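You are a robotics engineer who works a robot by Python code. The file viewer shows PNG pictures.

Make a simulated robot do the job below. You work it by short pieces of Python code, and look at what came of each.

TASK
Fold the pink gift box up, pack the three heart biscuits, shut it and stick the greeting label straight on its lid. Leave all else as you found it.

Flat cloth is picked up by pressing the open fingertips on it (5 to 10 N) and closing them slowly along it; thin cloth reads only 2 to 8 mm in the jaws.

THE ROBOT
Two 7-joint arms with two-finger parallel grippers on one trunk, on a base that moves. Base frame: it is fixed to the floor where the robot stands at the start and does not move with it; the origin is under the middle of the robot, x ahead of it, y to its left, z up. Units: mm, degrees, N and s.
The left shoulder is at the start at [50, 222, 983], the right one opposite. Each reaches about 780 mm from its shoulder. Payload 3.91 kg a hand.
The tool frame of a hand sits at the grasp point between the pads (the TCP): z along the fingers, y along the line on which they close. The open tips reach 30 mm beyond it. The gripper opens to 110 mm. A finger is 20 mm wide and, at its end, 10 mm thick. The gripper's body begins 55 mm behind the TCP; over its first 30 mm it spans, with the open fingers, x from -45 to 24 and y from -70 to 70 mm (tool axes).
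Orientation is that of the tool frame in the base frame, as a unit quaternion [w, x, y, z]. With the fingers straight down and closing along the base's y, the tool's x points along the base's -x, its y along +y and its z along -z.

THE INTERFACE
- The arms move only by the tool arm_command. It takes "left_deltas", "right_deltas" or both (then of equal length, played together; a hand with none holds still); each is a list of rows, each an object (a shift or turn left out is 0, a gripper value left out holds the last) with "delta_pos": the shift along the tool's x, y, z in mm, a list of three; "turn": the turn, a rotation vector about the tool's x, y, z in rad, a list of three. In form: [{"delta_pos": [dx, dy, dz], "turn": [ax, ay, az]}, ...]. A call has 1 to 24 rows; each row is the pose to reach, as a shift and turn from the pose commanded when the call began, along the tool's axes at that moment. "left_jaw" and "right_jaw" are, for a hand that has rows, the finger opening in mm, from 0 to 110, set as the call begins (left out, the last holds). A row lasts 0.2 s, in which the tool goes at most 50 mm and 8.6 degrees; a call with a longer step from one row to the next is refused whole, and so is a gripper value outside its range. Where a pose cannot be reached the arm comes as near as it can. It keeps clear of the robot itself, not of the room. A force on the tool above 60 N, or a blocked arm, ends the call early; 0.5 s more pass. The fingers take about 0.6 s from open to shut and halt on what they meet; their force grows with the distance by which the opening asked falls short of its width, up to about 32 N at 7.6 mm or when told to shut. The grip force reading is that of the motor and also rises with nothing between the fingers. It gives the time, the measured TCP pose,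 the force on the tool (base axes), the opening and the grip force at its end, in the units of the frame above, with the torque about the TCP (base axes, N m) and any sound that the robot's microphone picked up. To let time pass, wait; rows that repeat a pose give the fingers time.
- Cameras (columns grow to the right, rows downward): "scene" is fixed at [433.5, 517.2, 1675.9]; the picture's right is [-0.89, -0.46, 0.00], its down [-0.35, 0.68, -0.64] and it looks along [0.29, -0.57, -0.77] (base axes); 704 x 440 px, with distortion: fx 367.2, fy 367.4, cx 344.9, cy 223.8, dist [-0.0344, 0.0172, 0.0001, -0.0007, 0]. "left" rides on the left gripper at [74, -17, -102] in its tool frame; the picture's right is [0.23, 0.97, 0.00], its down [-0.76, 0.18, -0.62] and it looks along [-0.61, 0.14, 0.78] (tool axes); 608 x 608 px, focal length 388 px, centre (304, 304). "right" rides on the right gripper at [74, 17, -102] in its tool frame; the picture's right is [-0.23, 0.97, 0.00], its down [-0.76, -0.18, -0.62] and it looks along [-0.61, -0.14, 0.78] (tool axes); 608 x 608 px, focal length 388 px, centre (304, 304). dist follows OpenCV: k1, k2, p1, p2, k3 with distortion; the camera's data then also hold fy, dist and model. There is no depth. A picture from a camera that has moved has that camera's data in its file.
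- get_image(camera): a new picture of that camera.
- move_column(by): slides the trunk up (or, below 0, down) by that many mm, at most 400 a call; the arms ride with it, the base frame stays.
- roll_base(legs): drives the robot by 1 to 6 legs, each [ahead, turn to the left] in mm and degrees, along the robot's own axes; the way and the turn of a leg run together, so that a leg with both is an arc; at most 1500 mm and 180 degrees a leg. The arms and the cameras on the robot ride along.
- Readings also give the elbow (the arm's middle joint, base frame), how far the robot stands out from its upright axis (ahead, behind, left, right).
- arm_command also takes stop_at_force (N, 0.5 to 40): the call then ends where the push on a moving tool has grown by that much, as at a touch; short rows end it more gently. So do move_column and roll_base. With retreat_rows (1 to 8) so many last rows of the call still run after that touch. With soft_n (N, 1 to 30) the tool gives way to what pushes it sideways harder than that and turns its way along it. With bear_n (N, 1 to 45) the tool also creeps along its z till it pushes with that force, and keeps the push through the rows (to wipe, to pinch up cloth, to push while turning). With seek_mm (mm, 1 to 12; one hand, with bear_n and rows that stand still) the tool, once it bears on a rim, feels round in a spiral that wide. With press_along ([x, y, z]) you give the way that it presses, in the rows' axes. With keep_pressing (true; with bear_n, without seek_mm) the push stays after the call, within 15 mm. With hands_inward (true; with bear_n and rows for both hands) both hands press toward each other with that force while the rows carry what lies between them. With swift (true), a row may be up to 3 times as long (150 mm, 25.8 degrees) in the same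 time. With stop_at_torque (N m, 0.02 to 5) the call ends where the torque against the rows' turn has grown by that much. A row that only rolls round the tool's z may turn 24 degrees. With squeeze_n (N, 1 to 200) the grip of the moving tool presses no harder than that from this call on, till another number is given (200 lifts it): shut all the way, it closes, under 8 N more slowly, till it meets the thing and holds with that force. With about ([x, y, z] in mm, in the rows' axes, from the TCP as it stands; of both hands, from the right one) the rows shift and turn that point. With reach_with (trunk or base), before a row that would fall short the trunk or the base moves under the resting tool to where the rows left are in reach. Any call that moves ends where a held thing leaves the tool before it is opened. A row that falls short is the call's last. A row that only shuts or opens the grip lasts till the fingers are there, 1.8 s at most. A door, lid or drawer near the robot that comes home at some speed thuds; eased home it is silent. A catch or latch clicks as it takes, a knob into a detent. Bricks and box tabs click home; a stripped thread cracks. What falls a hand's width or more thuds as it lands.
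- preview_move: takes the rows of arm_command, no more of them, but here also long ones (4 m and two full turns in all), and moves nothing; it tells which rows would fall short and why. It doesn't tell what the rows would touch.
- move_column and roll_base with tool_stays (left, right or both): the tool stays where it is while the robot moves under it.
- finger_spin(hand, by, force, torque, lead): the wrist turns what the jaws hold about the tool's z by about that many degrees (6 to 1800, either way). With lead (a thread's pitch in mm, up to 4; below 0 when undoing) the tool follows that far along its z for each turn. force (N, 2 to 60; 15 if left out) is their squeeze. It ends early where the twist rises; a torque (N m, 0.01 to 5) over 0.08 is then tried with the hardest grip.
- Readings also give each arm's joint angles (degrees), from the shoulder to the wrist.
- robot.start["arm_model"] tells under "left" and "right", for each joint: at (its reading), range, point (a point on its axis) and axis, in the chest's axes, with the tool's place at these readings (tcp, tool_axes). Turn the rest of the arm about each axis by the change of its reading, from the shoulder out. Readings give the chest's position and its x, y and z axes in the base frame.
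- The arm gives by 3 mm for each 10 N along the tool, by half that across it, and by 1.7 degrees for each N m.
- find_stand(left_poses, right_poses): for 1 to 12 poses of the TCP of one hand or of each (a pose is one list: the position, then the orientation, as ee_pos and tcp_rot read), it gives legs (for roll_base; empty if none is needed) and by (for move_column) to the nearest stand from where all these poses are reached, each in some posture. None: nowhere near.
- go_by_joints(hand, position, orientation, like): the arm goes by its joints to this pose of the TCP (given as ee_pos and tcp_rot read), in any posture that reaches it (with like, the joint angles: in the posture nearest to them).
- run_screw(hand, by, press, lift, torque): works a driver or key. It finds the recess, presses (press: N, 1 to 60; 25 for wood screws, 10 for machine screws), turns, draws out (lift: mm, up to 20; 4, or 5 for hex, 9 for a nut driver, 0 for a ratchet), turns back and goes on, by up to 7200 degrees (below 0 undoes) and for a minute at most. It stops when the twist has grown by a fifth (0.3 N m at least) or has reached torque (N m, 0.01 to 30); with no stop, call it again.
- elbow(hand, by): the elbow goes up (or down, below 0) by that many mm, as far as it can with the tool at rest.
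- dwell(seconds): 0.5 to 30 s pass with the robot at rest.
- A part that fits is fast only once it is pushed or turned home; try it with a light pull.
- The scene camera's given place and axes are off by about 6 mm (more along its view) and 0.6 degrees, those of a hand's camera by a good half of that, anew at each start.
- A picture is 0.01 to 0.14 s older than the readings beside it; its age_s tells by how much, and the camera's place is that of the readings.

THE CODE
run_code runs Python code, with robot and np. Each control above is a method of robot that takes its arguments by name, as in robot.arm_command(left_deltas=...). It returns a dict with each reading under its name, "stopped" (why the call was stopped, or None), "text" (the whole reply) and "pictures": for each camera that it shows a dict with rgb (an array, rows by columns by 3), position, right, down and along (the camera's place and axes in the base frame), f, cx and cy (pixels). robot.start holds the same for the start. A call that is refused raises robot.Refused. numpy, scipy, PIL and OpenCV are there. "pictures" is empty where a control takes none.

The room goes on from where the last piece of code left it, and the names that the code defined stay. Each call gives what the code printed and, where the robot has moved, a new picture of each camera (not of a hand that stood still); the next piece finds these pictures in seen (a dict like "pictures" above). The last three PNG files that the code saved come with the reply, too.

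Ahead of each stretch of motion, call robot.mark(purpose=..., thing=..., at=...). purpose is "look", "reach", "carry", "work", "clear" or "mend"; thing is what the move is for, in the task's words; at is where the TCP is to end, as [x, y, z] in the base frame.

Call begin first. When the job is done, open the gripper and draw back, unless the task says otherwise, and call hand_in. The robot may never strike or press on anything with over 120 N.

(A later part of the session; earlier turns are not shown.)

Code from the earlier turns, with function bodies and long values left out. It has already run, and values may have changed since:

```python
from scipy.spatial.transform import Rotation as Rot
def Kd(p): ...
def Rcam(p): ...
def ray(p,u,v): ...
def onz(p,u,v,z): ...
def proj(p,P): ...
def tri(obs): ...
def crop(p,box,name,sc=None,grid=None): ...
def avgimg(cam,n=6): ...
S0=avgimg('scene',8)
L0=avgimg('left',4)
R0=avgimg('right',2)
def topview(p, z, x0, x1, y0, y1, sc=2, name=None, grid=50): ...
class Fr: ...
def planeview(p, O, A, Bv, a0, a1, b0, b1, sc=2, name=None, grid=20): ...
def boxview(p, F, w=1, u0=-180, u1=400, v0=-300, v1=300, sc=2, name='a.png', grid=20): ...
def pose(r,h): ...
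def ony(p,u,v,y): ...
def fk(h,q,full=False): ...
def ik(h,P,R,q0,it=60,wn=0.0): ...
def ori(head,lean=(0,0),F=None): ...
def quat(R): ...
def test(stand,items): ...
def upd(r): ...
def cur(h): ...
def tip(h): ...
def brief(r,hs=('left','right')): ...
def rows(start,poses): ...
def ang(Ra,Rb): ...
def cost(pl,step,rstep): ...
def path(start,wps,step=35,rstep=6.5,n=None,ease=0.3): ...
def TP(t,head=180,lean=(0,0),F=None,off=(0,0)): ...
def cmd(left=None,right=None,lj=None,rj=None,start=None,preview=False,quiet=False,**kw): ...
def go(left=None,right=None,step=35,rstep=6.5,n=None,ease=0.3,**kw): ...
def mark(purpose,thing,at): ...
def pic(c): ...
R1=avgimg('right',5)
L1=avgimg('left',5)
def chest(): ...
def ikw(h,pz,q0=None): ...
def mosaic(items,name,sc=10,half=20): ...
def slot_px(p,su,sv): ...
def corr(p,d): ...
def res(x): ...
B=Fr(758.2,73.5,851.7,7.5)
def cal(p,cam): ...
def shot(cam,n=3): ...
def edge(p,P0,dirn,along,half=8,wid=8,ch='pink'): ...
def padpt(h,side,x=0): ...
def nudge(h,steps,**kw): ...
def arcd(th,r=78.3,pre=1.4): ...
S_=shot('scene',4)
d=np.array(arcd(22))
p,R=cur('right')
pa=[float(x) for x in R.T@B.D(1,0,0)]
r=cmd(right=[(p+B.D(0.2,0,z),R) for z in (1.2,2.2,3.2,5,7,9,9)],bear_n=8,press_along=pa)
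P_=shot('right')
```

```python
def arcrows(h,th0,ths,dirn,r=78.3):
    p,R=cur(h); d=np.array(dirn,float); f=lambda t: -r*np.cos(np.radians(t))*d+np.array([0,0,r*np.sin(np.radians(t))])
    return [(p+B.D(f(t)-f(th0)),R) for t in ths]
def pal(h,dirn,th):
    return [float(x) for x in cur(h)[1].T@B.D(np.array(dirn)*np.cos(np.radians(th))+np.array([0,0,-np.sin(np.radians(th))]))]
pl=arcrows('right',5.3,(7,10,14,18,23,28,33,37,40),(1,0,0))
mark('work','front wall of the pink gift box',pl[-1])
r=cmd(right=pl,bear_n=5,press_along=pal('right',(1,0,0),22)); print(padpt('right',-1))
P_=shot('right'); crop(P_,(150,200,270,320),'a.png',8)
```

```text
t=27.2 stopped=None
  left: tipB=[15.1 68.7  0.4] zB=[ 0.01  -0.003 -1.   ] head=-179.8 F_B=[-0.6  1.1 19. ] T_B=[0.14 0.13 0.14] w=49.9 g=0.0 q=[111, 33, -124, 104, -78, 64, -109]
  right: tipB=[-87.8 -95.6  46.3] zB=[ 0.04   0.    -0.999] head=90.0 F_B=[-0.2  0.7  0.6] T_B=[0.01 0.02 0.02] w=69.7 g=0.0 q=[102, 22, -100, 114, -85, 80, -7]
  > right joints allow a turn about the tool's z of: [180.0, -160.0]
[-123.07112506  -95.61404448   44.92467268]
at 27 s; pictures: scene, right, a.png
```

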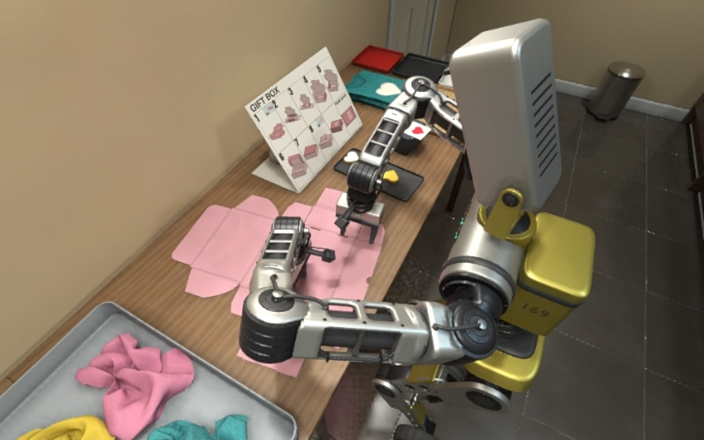

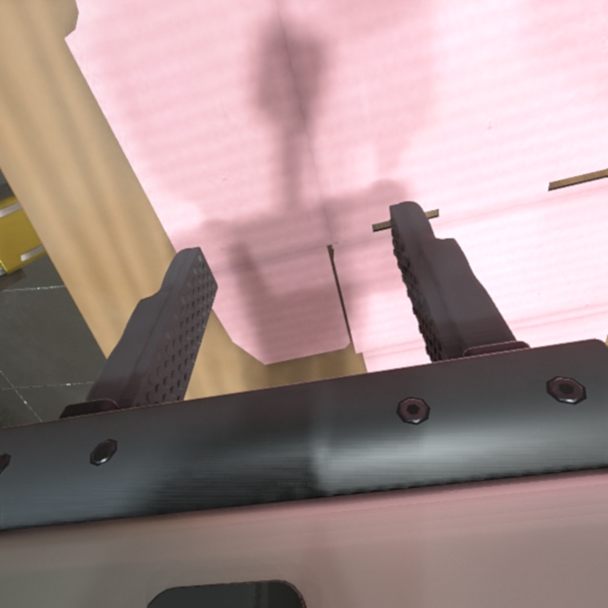

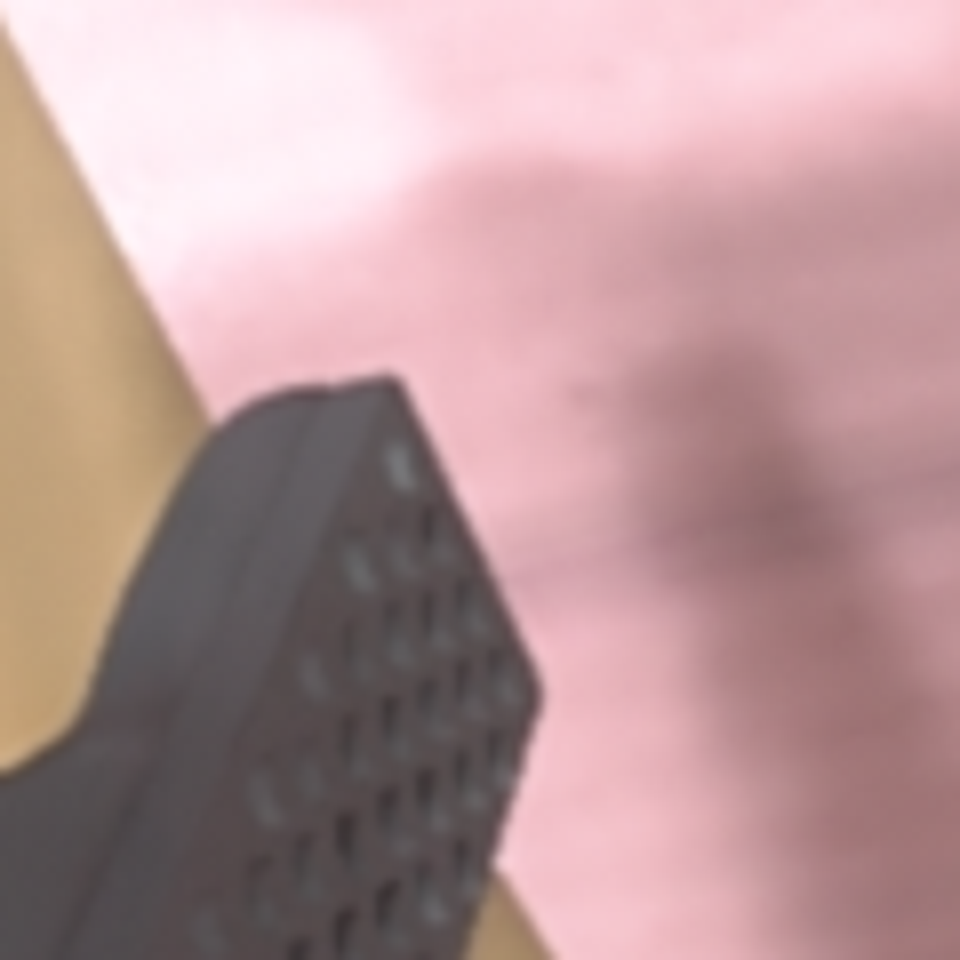

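```python
boxview(P_,B,1.6,u0=-190,u1=60,v0=-230,v1=10,sc=4.5,name='a.png',grid=10);
S_=shot('scene',4); boxview(S_,B,1.6,u0=-190,u1=400,v0=-300,v1=300,sc=2,name='b.png');
```

```text
at 27 s; pictures: a.png, b.png
```

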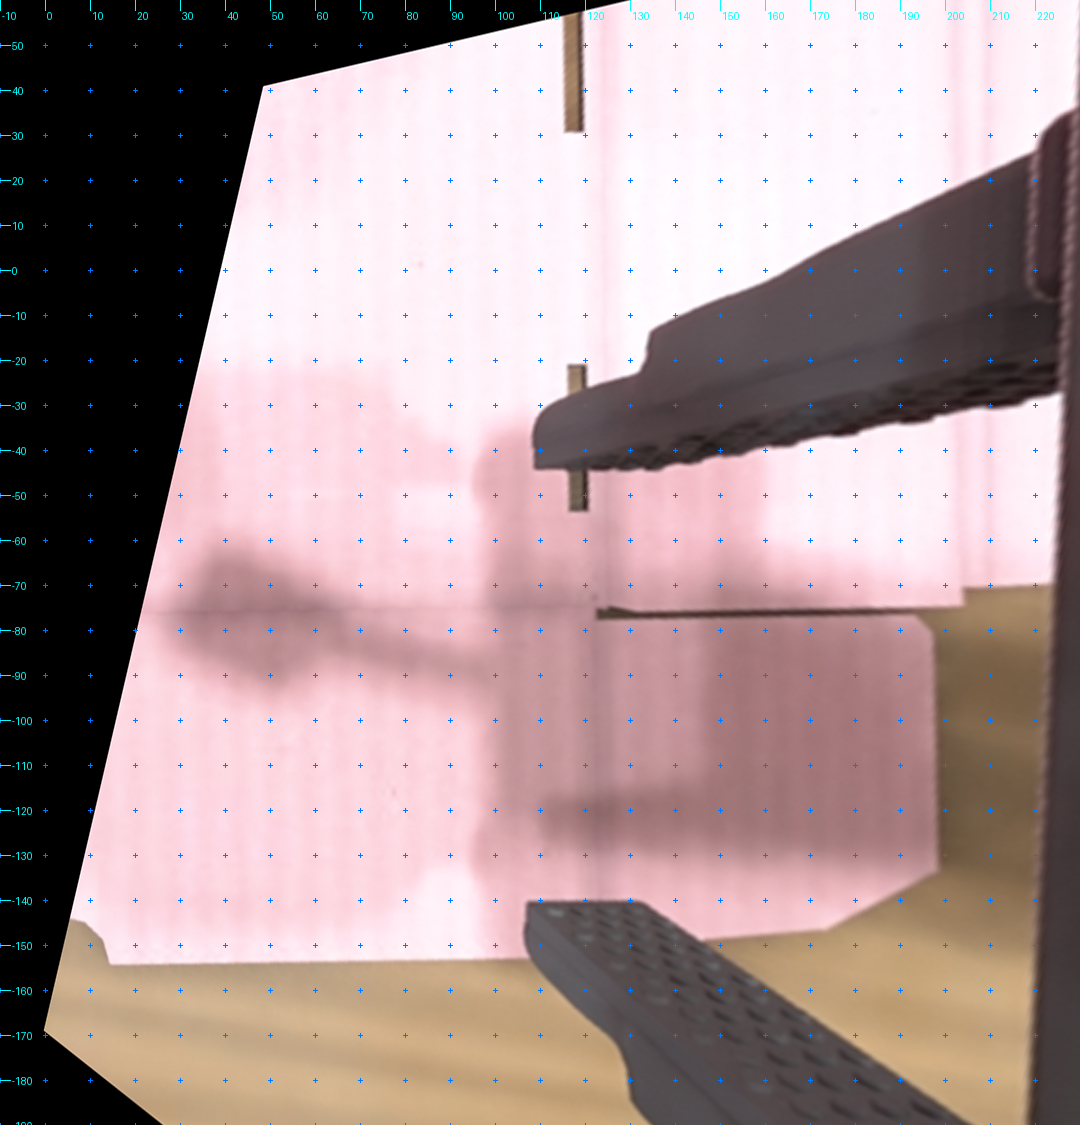

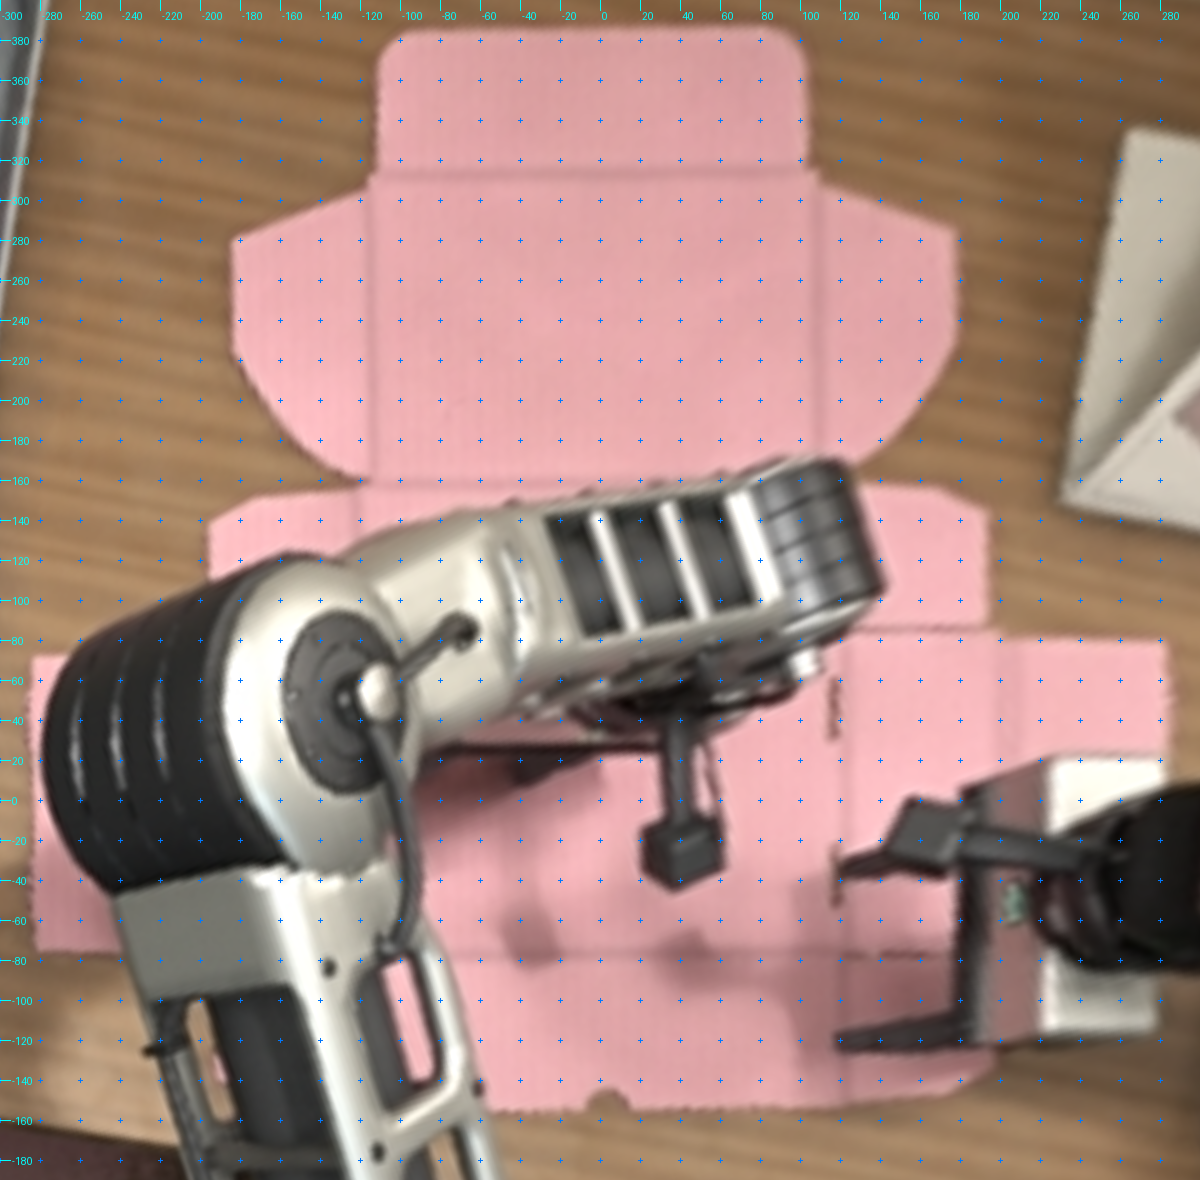

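```python
o=B.P(3.1,-0.5,0); B=Fr(o[0],o[1],851.7,8.2)
for v in (-30,-60,-90): print(v,-158+edge(P_,B.P(-158,v,1.6),B.D(1,0,0),B.D(0,1,0),wid=4))
mark('work','pink gift box (hold its base down)',cur('left'))
r=cmd(left=[cur('left')]*3,bear_n=35,keep_pressing=True)
f=lambda u,w: TP((u,-85,w),90,(-1.8,0),off=(0,-35.4))
mark('mend','front wall of the pink gift box',f(-158,-1))
pl=path(cur('right'),[f(-158,22),f(-161.5,3)],n=5)+[f(-161,-2.5),f(-160,-3)]
r=cmd(right=pl); print(padpt('right',-1))
P_=shot('right'); crop(P_,(150,200,270,320),'a.png',8)
```

```text
-30 -157.65
-60 -157.55
-90 -157.45
t=28.0 stopped=None
  left: tipB=[12.8 69.   0.3] zB=[ 0.012 -0.001 -1.   ] head=179.4 F_B=[-3.2  5.1 37.4] T_B=[0.25 0.25 0.07] w=49.9 g=0.1 q=[111, 33, -124, 104, -78, 64, -109]
  right: tipB=[-93.9 -93.7  46.4] zB=[ 0.041  0.001 -0.999] head=89.3 F_B=[0.1 0.1 0. ] T_B=[ 0.    0.   -0.01] w=69.7 g=0.0 q=[102, 22, -101, 114, -85, 80, -7]
  > left joints allow a turn about the tool's z of: [60.0, -290.0]
t=29.6 stopped=None
  left: tipB=[12.8 69.   0.3] zB=[ 0.012 -0.001 -1.   ] head=179.6 F_B=[-3.6  5.2 34.5] T_B=[0.19 0.28 0.11] w=49.9 g=0.0 q=[111, 33, -124, 104, -78, 64, -109]
  right: tipB=[-124.2  -83.9    0.4] zB=[ 0.035 -0.004 -0.999] head=89.8 F_B=[-2.2 -0.9  6.3] T_B=[ 0.   -0.19 -0.03] w=69.7 g=0.0 q=[97, 19, -105, 119, -92, 76, 0]
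  > right joints allow a turn about the tool's z of: [170.0, -170.0]
[-159.4453994   -83.81397907   -0.82035148]
at 30 s; pictures: scene, right, a.png
```

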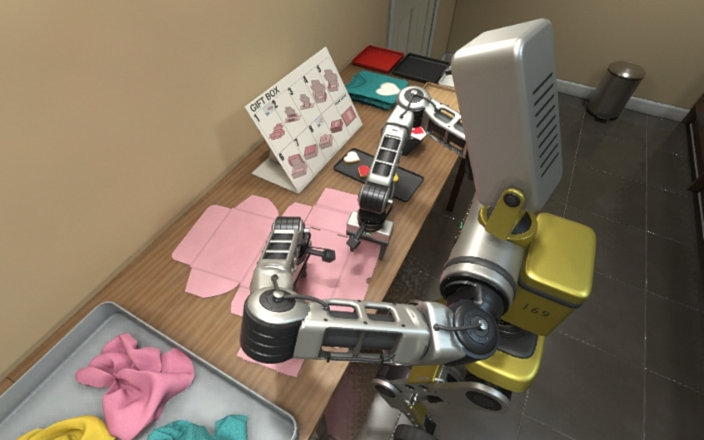

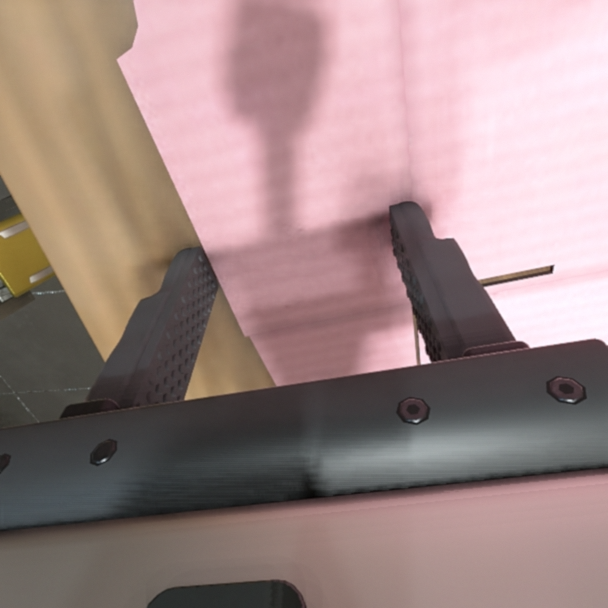

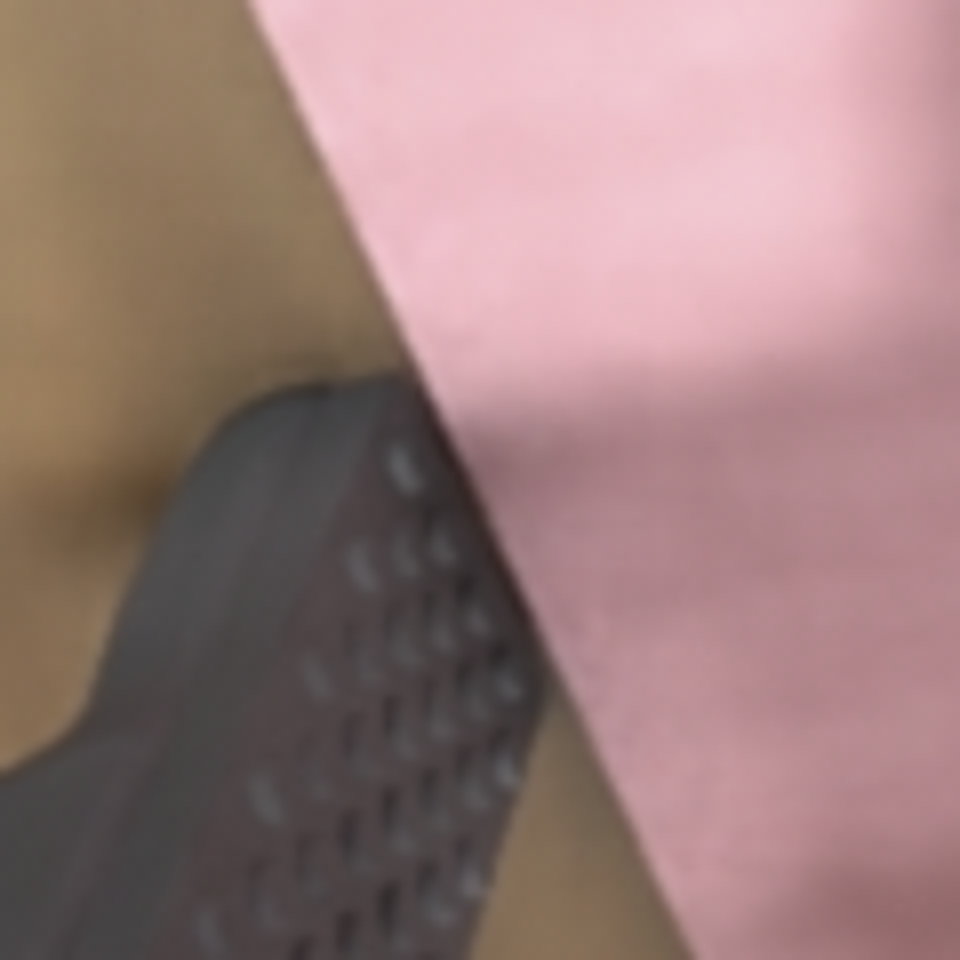

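```python
p,R=cur('right')
def rotabout(pz,c,rv):
    Q=Rot.from_rotvec(np.radians(rv)).as_matrix(); return (c+Q@(pz[0]-c),Q@pz[1])
c=p+R@np.array([0,-35.4,30])
pz=rotabout((p,R),c,B.D(0,-1.1,0))
mark('work','front wall of the pink gift box',p+B.D(5,0,0))
r=cmd(right=[(pz[0]+B.D(*d),pz[1]) for d in ((0.5,0,-0.4),(2.5,0,-0.4),(5,0,0),(5,0,0.3),(5,0,0.3))]); print(padpt('right',-1))
P_=shot('right'); crop(P_,(150,200,270,320),'a.png',8)
```

```text
t=30.7 stopped=None
  left: tipB=[12.8 69.   0.3] zB=[ 0.012 -0.001 -1.   ] head=179.6 F_B=[-1.8  5.1 34.2] T_B=[0.23 0.21 0.14] w=49.9 g=0.1 q=[111, 33, -124, 104, -78, 64, -109]
  right: tipB=[-122.5  -83.9    0. ] zB=[ 0.038 -0.001 -0.999] head=90.0 F_B=[-7.1  2.2  3.4] T_B=[ 0.09  0.32 -0.13] w=70.9 g=3.0 q=[97, 20, -105, 119, -92, 76, 0]
  > right joints allow a turn about the tool's z of: [170.0, -170.0]
[-158.33839558  -83.8619581    -1.34625167]
at 31 s; pictures: scene, a.png
```

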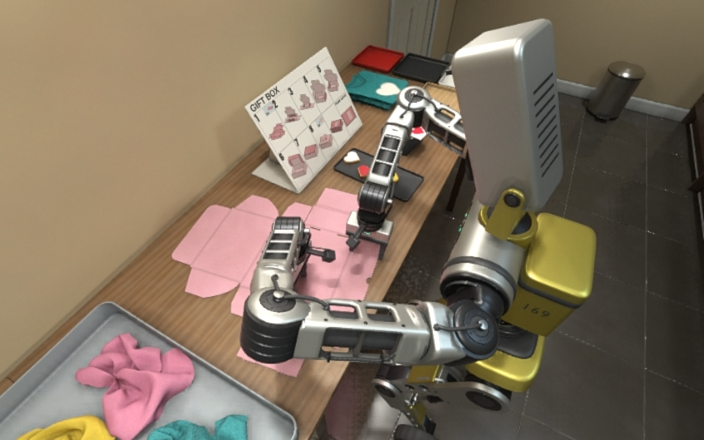

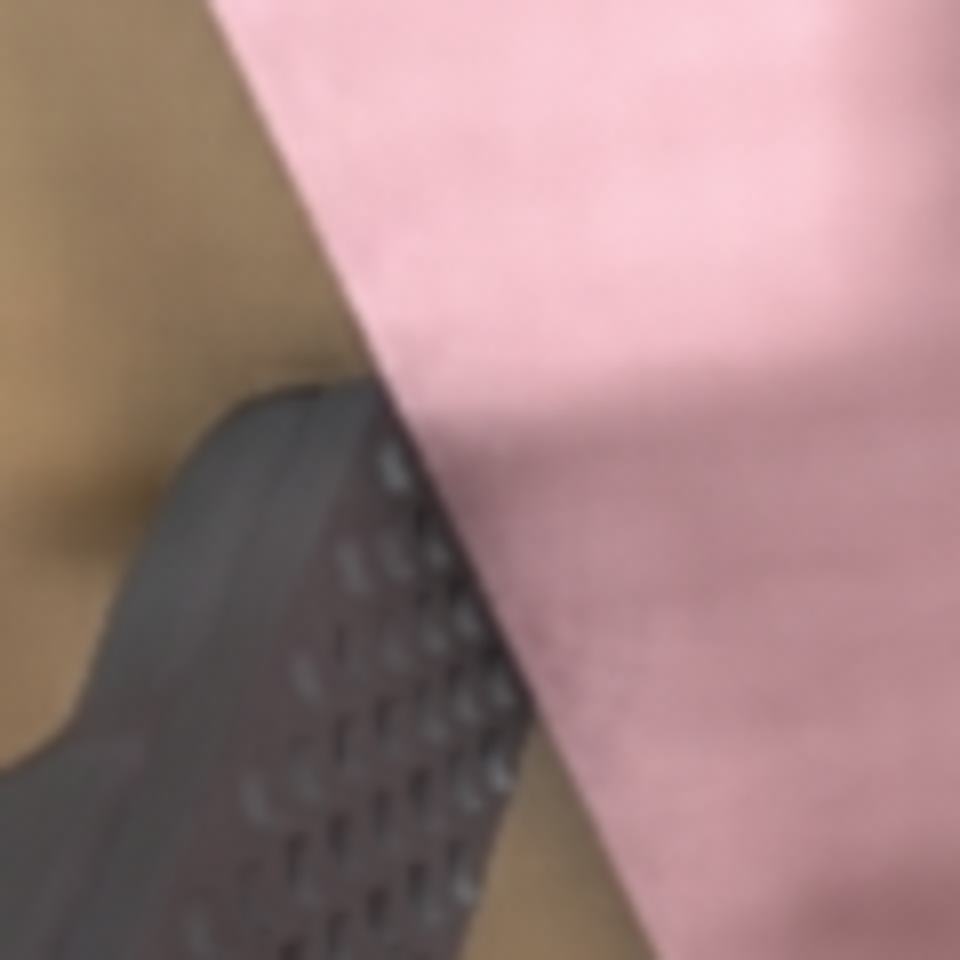

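```python
p,R=cur('right')
def arc2(th,pre=2.5,r=78.5): t=np.radians(th); return np.array([pre+r*(1-np.cos(t)),0,r*np.sin(t)+(1.0 if th>0 else 0)])
mark('work','front wall of the pink gift box',p+B.D(arc2(60)))
r=nudge('right',[arc2(t) for t in (0,1,4,8,12,15,15)]); print(padpt('right',-1))
Pa=cal(pic('right'),'right'); crop(Pa,(150,200,270,320),'a.png',6)
if r['right_gripper_force']>2:
    r=nudge('right',[arc2(t)-arc2(15) for t in (18,23,28,32,32)]); print(padpt('right',-1))
    Pb=cal(pic('right'),'right'); crop(Pb,(150,200,270,320),'b.png',6)
```

```text
t=32.2 stopped=None
  left: tipB=[14.  68.1  1.5] zB=[ 0.014 -0.003 -1.   ] head=179.8 F_B=[ 1.1  3.7 33.7] T_B=[0.25 0.19 0.24] w=49.9 g=0.1 q=[111, 33, -124, 104, -78, 64, -108]
  right: tipB=[-117.4  -85.7   18.2] zB=[ 0.036 -0.008 -0.999] head=90.2 F_B=[-8.2 -1.8 -3.3] T_B=[-0.05  0.19  0.04] w=71.2 g=3.9 q=[99, 20, -103, 118, -89, 78, -1]
  > right joints allow a turn about the tool's z of: [170.0, -170.0]
[-153.33040613  -85.88958865   16.91572428]
t=33.5 stopped=None
  left: tipB=[14.2 67.9  1.5] zB=[ 0.014 -0.003 -1.   ] head=179.8 F_B=[-1.   3.2 34.4] T_B=[0.24 0.22 0.23] w=49.9 g=0.0 q=[110, 33, -124, 104, -78, 64, -108]
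  right: tipB=[-104.6  -86.1   40.2] zB=[ 0.046 -0.005 -0.999] head=90.1 F_B=[-0.8  0.2 -0.4] T_B=[0.01 0.02 0.  ] w=70.0 g=0.1 q=[101, 20, -101, 116, -86, 79, -4]
  > right joints allow a turn about the tool's z of: [220.0, -160.0]
[-139.95277989  -86.16324437   38.58882173]
at 33 s; pictures: scene, right, a.png, b.png
```

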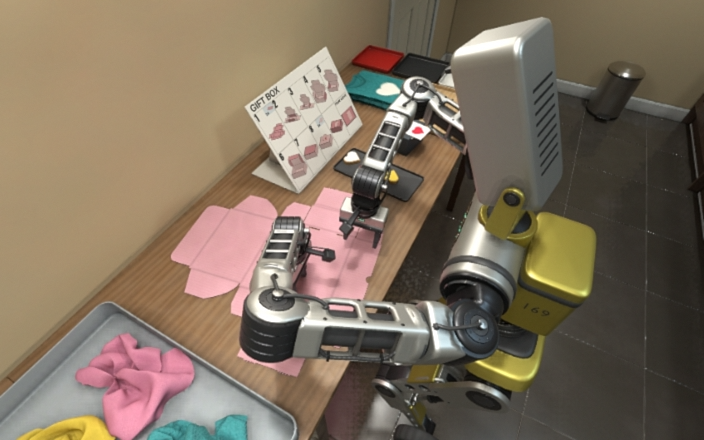

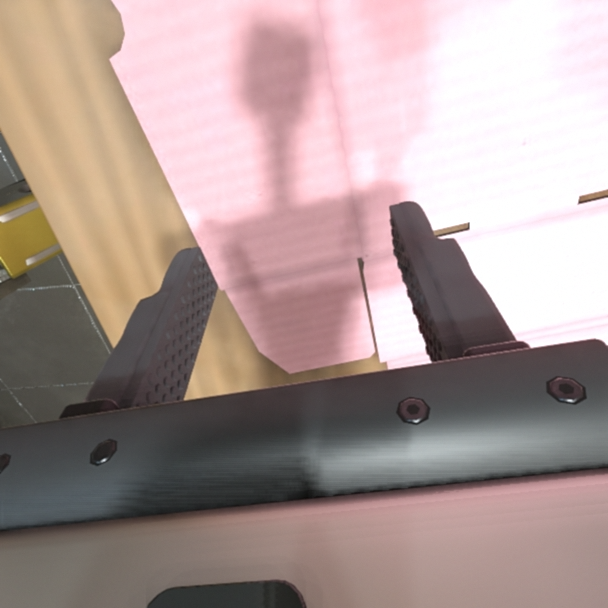

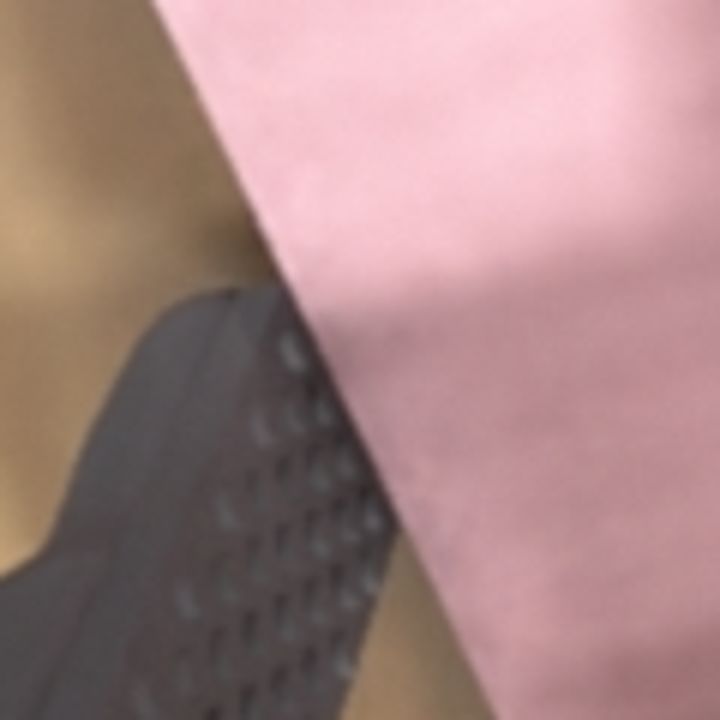

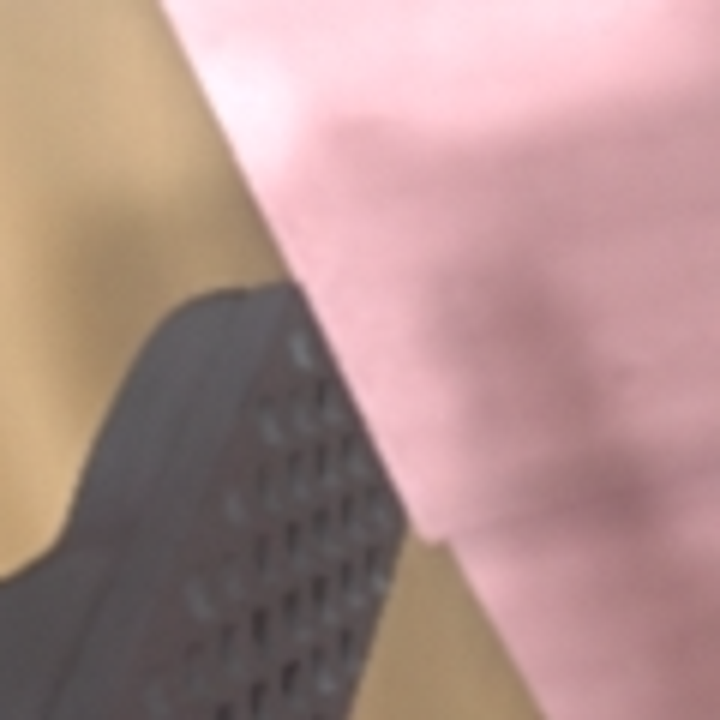

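```python
P_=shot('right'); boxview(P_,B,1.6,u0=-190,u1=60,v0=-230,v1=20,sc=4.5,name='a.png',grid=10);
S_=shot('scene',6); boxview(S_,B,1.6,u0=-190,u1=400,v0=-300,v1=300,sc=2,name='b.png');
```

```text
at 33 s; pictures: a.png, b.png
```

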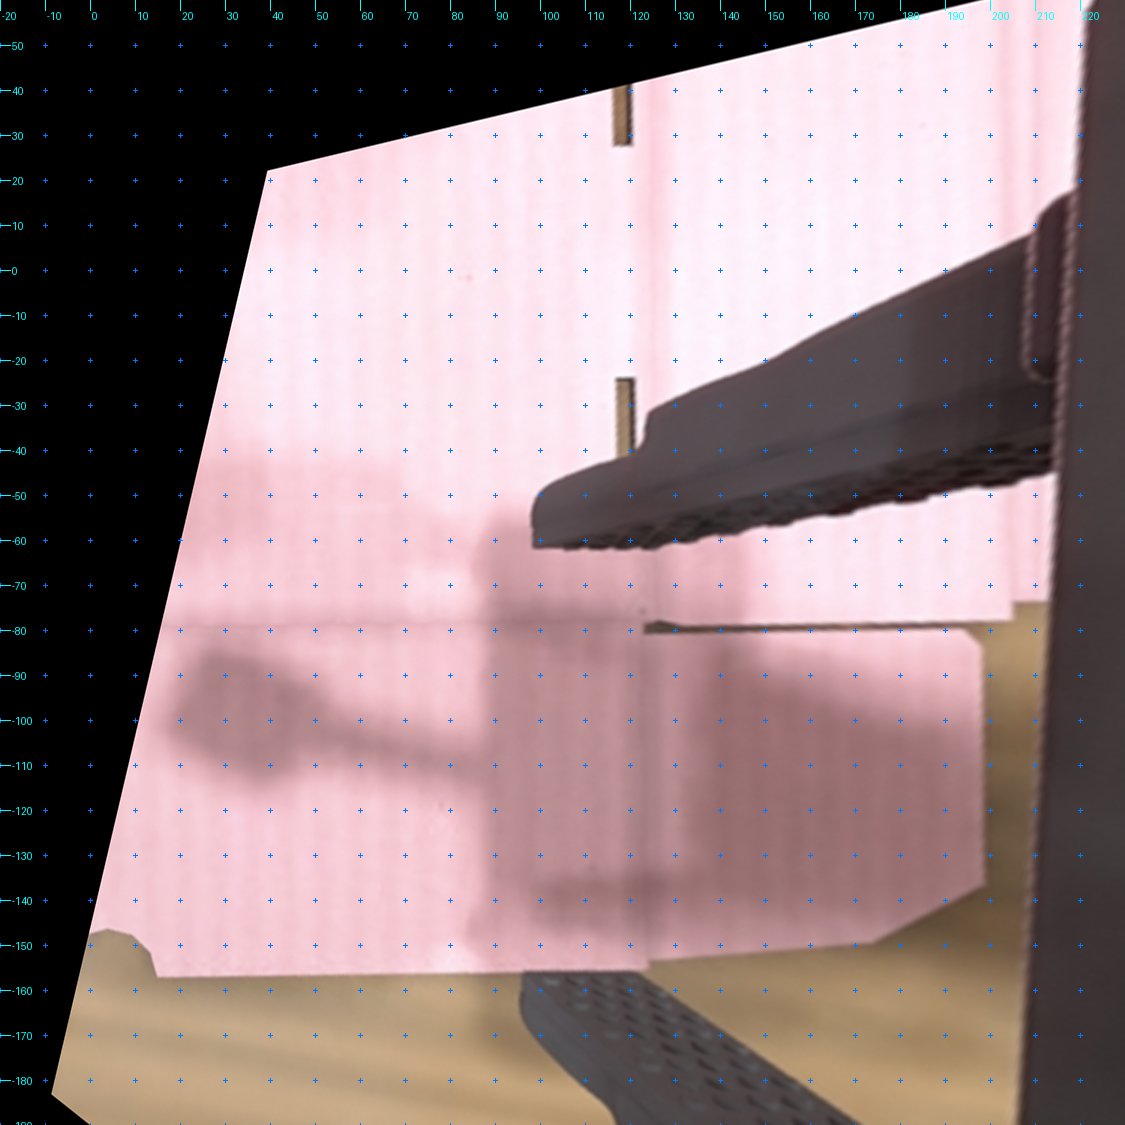

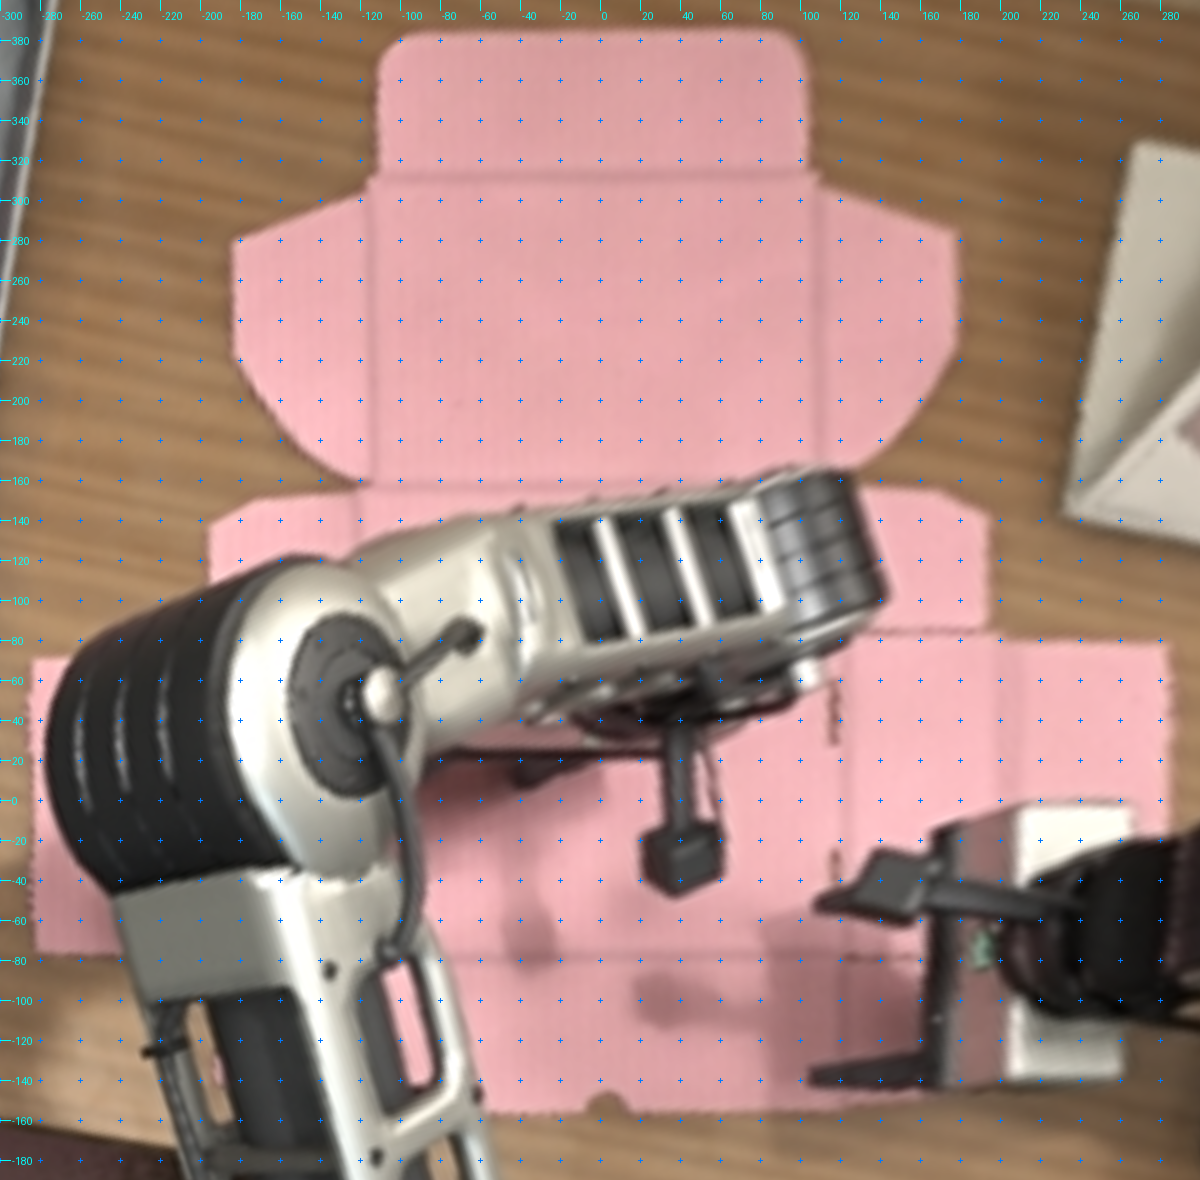

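```python
o=B.P(1.1,-0.9,0); B=Fr(o[0],o[1],851.7,8.9)
S0c=cal(S0,'scene'); L0c=cal(L0,'left'); L1c=cal(L1,'left'); R1c=cal(R1,'right'); R0c=cal(R0,'right')
topview(S0c,850.3,480,1150,200,750,1.8,'a.png');
topview(L0c,850.3,480,800,-250,520,1.7,'b.png');
for y in (-200,-100,0,100,200,300):
    print(y,[round(552+edge(p,[552,y,850.3],[1,0,0],[0,1,0],half=14,wid=10),1) for p in (S0c,L0c)])
crop(L1,(440,100,608,400),'c.png',4,20)
```

```text
-200 [np.float64(547.8), np.float64(547.8)]
-100 [np.float64(550.6), np.float64(550.4)]
0 [np.float64(553.2), np.float64(552.8)]
100 [np.float64(555.6), np.float64(555.6)]
200 [np.float64(558.0), np.float64(558.0)]
300 [np.float64(560.4), np.float64(560.6)]
at 33 s; pictures: a.png, b.png, c.png
```

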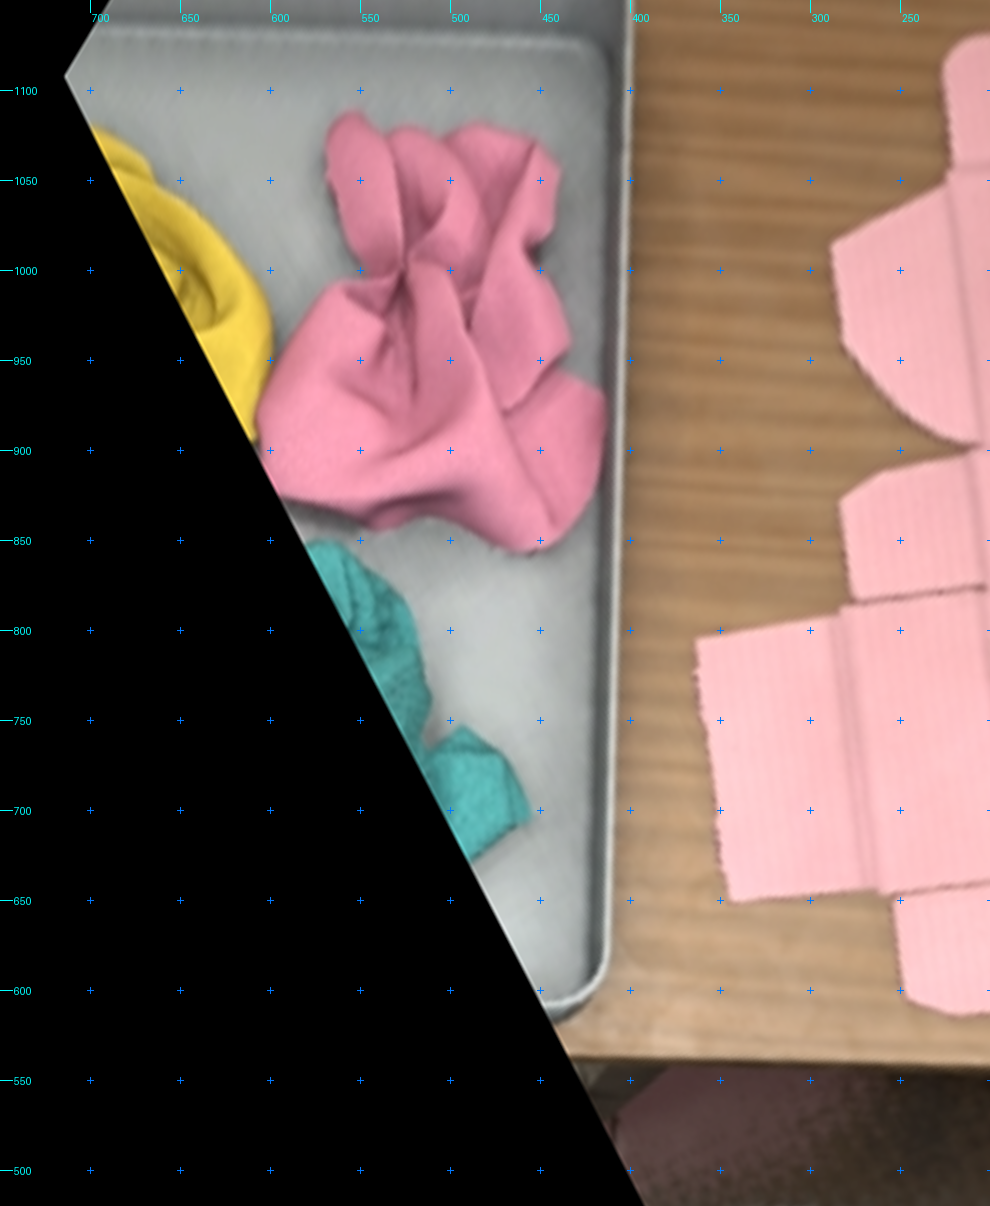

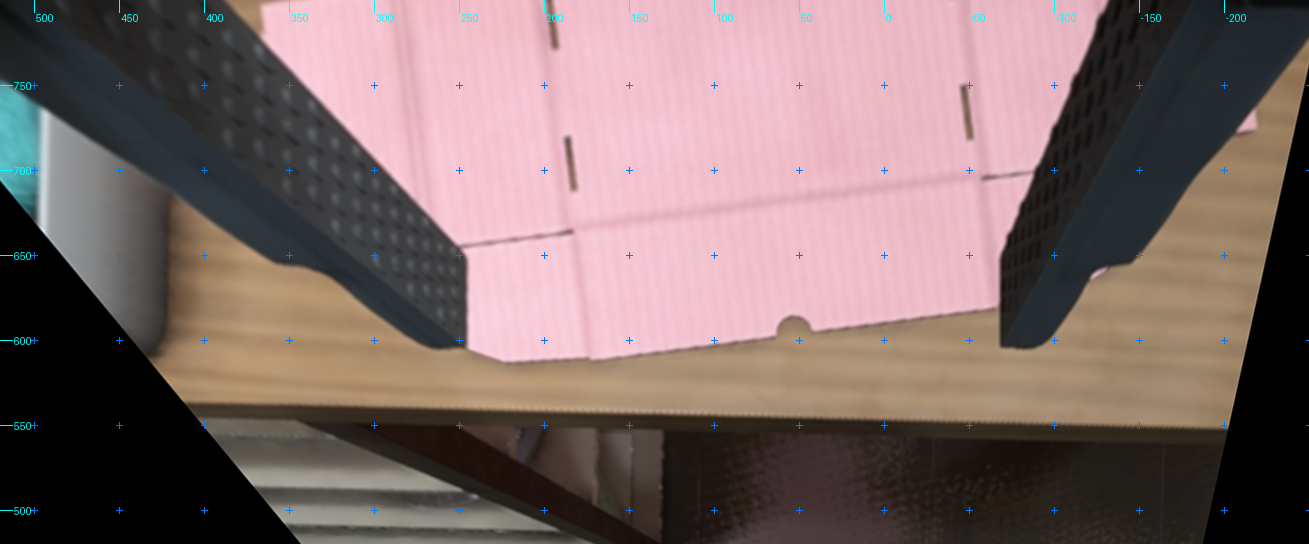

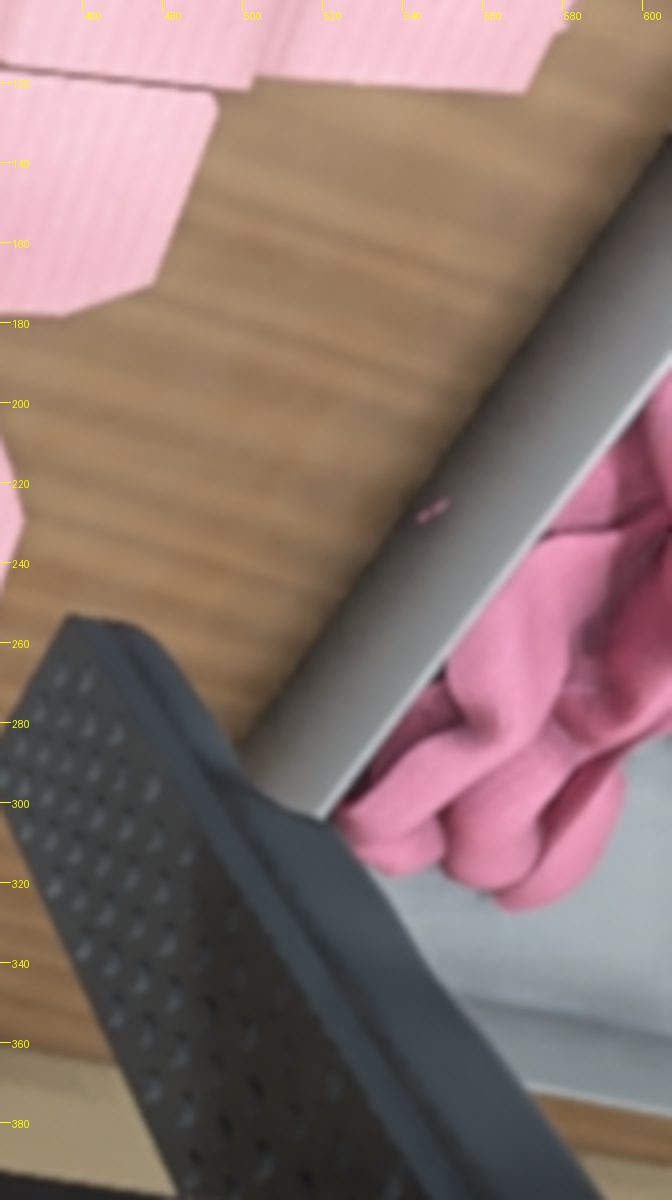

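```python
mark('work','pink gift box (slide its front over the table edge)',cur('left'))
r=cmd(left=[cur('left')]*3,bear_n=12,keep_pressing=True)
r=upd(robot.roll_base(legs=[[-140,0]],tool_stays='left')); brief(r); print(r['robot x, y, heading'],r['chest position'])
```

```text
t=34.2 stopped=None
  left: tipB=[13.9 68.7  1.6] zB=[ 0.008 -0.003 -1.   ] head=178.9 F_B=[ 2.2 -1.5 10.7] T_B=[ 0.07 -0.    0.12] w=49.9 g=0.0 q=[111, 33, -124, 104, -78, 64, -108]
  right: tipB=[-104.7  -83.7   41. ] zB=[ 0.046 -0.005 -0.999] head=89.4 F_B=[-0.4 -0.6  0.2] T_B=[ 0.02 -0.01 -0.02] w=70.0 g=0.0 q=[102, 20, -101, 116, -86, 79, -4]
  > left joints allow a turn about the tool's z of: [60.0, -290.0]
t=37.4 stopped=None
  left: tipB=[13.7 70.4  1.7] zB=[ 0.008 -0.003 -1.   ] head=178.8 F_B=[-2.7 -3.2 11.3] T_B=[0.03 0.16 0.06] w=49.6 g=0.1 q=[99, 18, -117, 60, -70, 73, -135]
  right: tipB=[-239.6  -60.8   41.4] zB=[ 0.046 -0.005 -0.999] head=89.5 F_B=[-0.1 -0.5  0.4] T_B=[ 0.04  0.   -0.01] w=70.0 g=0.1 q=[101, 20, -101, 116, -86, 79, -4]
[194.8, -0.2, -0.0] [194.0, -0.2, 1111.7]
at 37 s; pictures: scene, right
```

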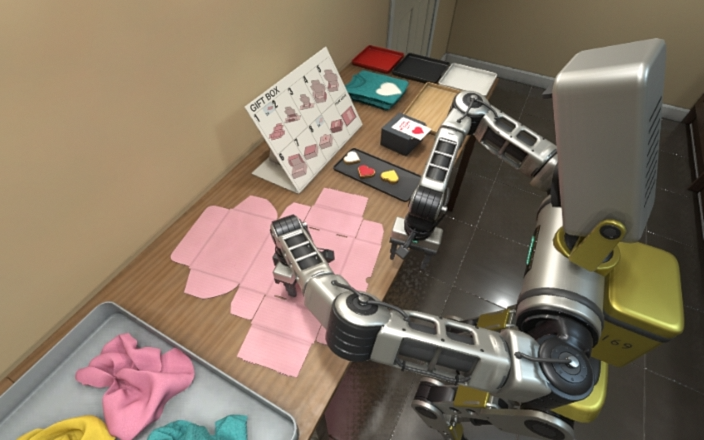

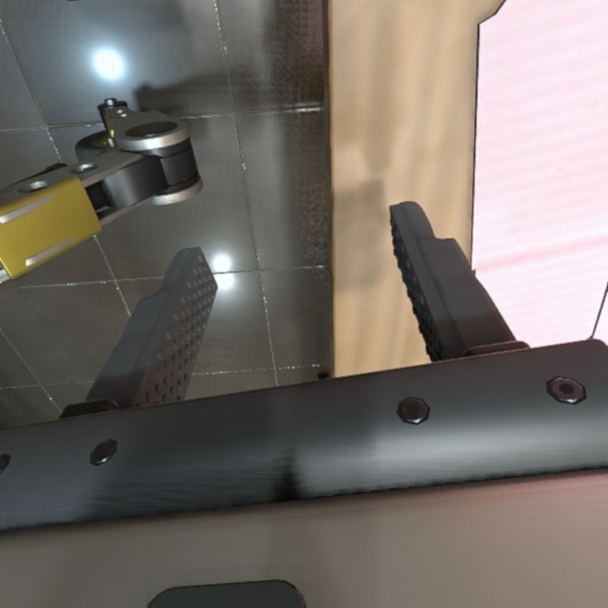

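```python
Bn=Fr(553+0.0254*45+42,45,851.7,-1.45)
p,R=cur('left')
pl=(Bn.P(B.inv(p))+np.array([0,0,-1.0]),Bn.R@B.R.T@R)
pr=TP((-125,-60,25),180,(0,0),F=Bn)
mark('carry','pink gift box (slide its front over the table edge)',pl)
r=go(left=[pl],right=[pr],rj=50,n=15,ease=0.25)
B=Bn; brief(r)
S_=shot('scene',4); boxview(S_,B,1.6,u0=-190,u1=400,v0=-320,v1=320,sc=2,name='b.png');
```

```text
t=41.5 stopped=None
  left: tipB=[-136.7   66.4    1.6] zB=[ 0.015 -0.005 -1.   ] head=168.8 F_B=[ 5.4  2.3 13.5] T_B=[ 0.13 -0.06 -0.06] w=50.2 g=0.2 q=[108, 31, -120, 106, -80, 66, -113]
  right: tipB=[-303.   -37.7   26.9] zB=[ 0.     0.002 -1.   ] head=169.7 F_B=[ 0.  -0.5 -0.1] T_B=[ 0.    0.02 -0.01] w=49.8 g=0.0 q=[98, 16, -100, 124, -88, 79, -72]
  > left joints allow a turn about the tool's z of: [60.0, -290.0]
  > right joints allow a turn about the tool's z of: [240.0, -100.0]
t=41.5 stopped=None
  left: tipB=[19.2 72.6  1.6] zB=[ 0.016 -0.002 -1.   ] head=179.2 F_B=[ 4.9  3.2 13.5] T_B=[ 0.14 -0.04 -0.06] w=50.2 g=0.2 q=[108, 31, -120, 106, -80, 66, -113]
  right: tipB=[-125.7  -59.6   26.9] zB=[-0.     0.002 -1.   ] head=-179.9 F_B=[ 0.1 -0.5 -0.1] T_B=[-0.    0.02 -0.01] w=49.8 g=0.0 q=[98, 16, -100, 124, -88, 79, -72]
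  > left joints allow a turn about the tool's z of: [60.0, -290.0]
  > right joints allow a turn about the tool's z of: [240.0, -100.0]
at 42 s; pictures: scene, right, left, b.png
```

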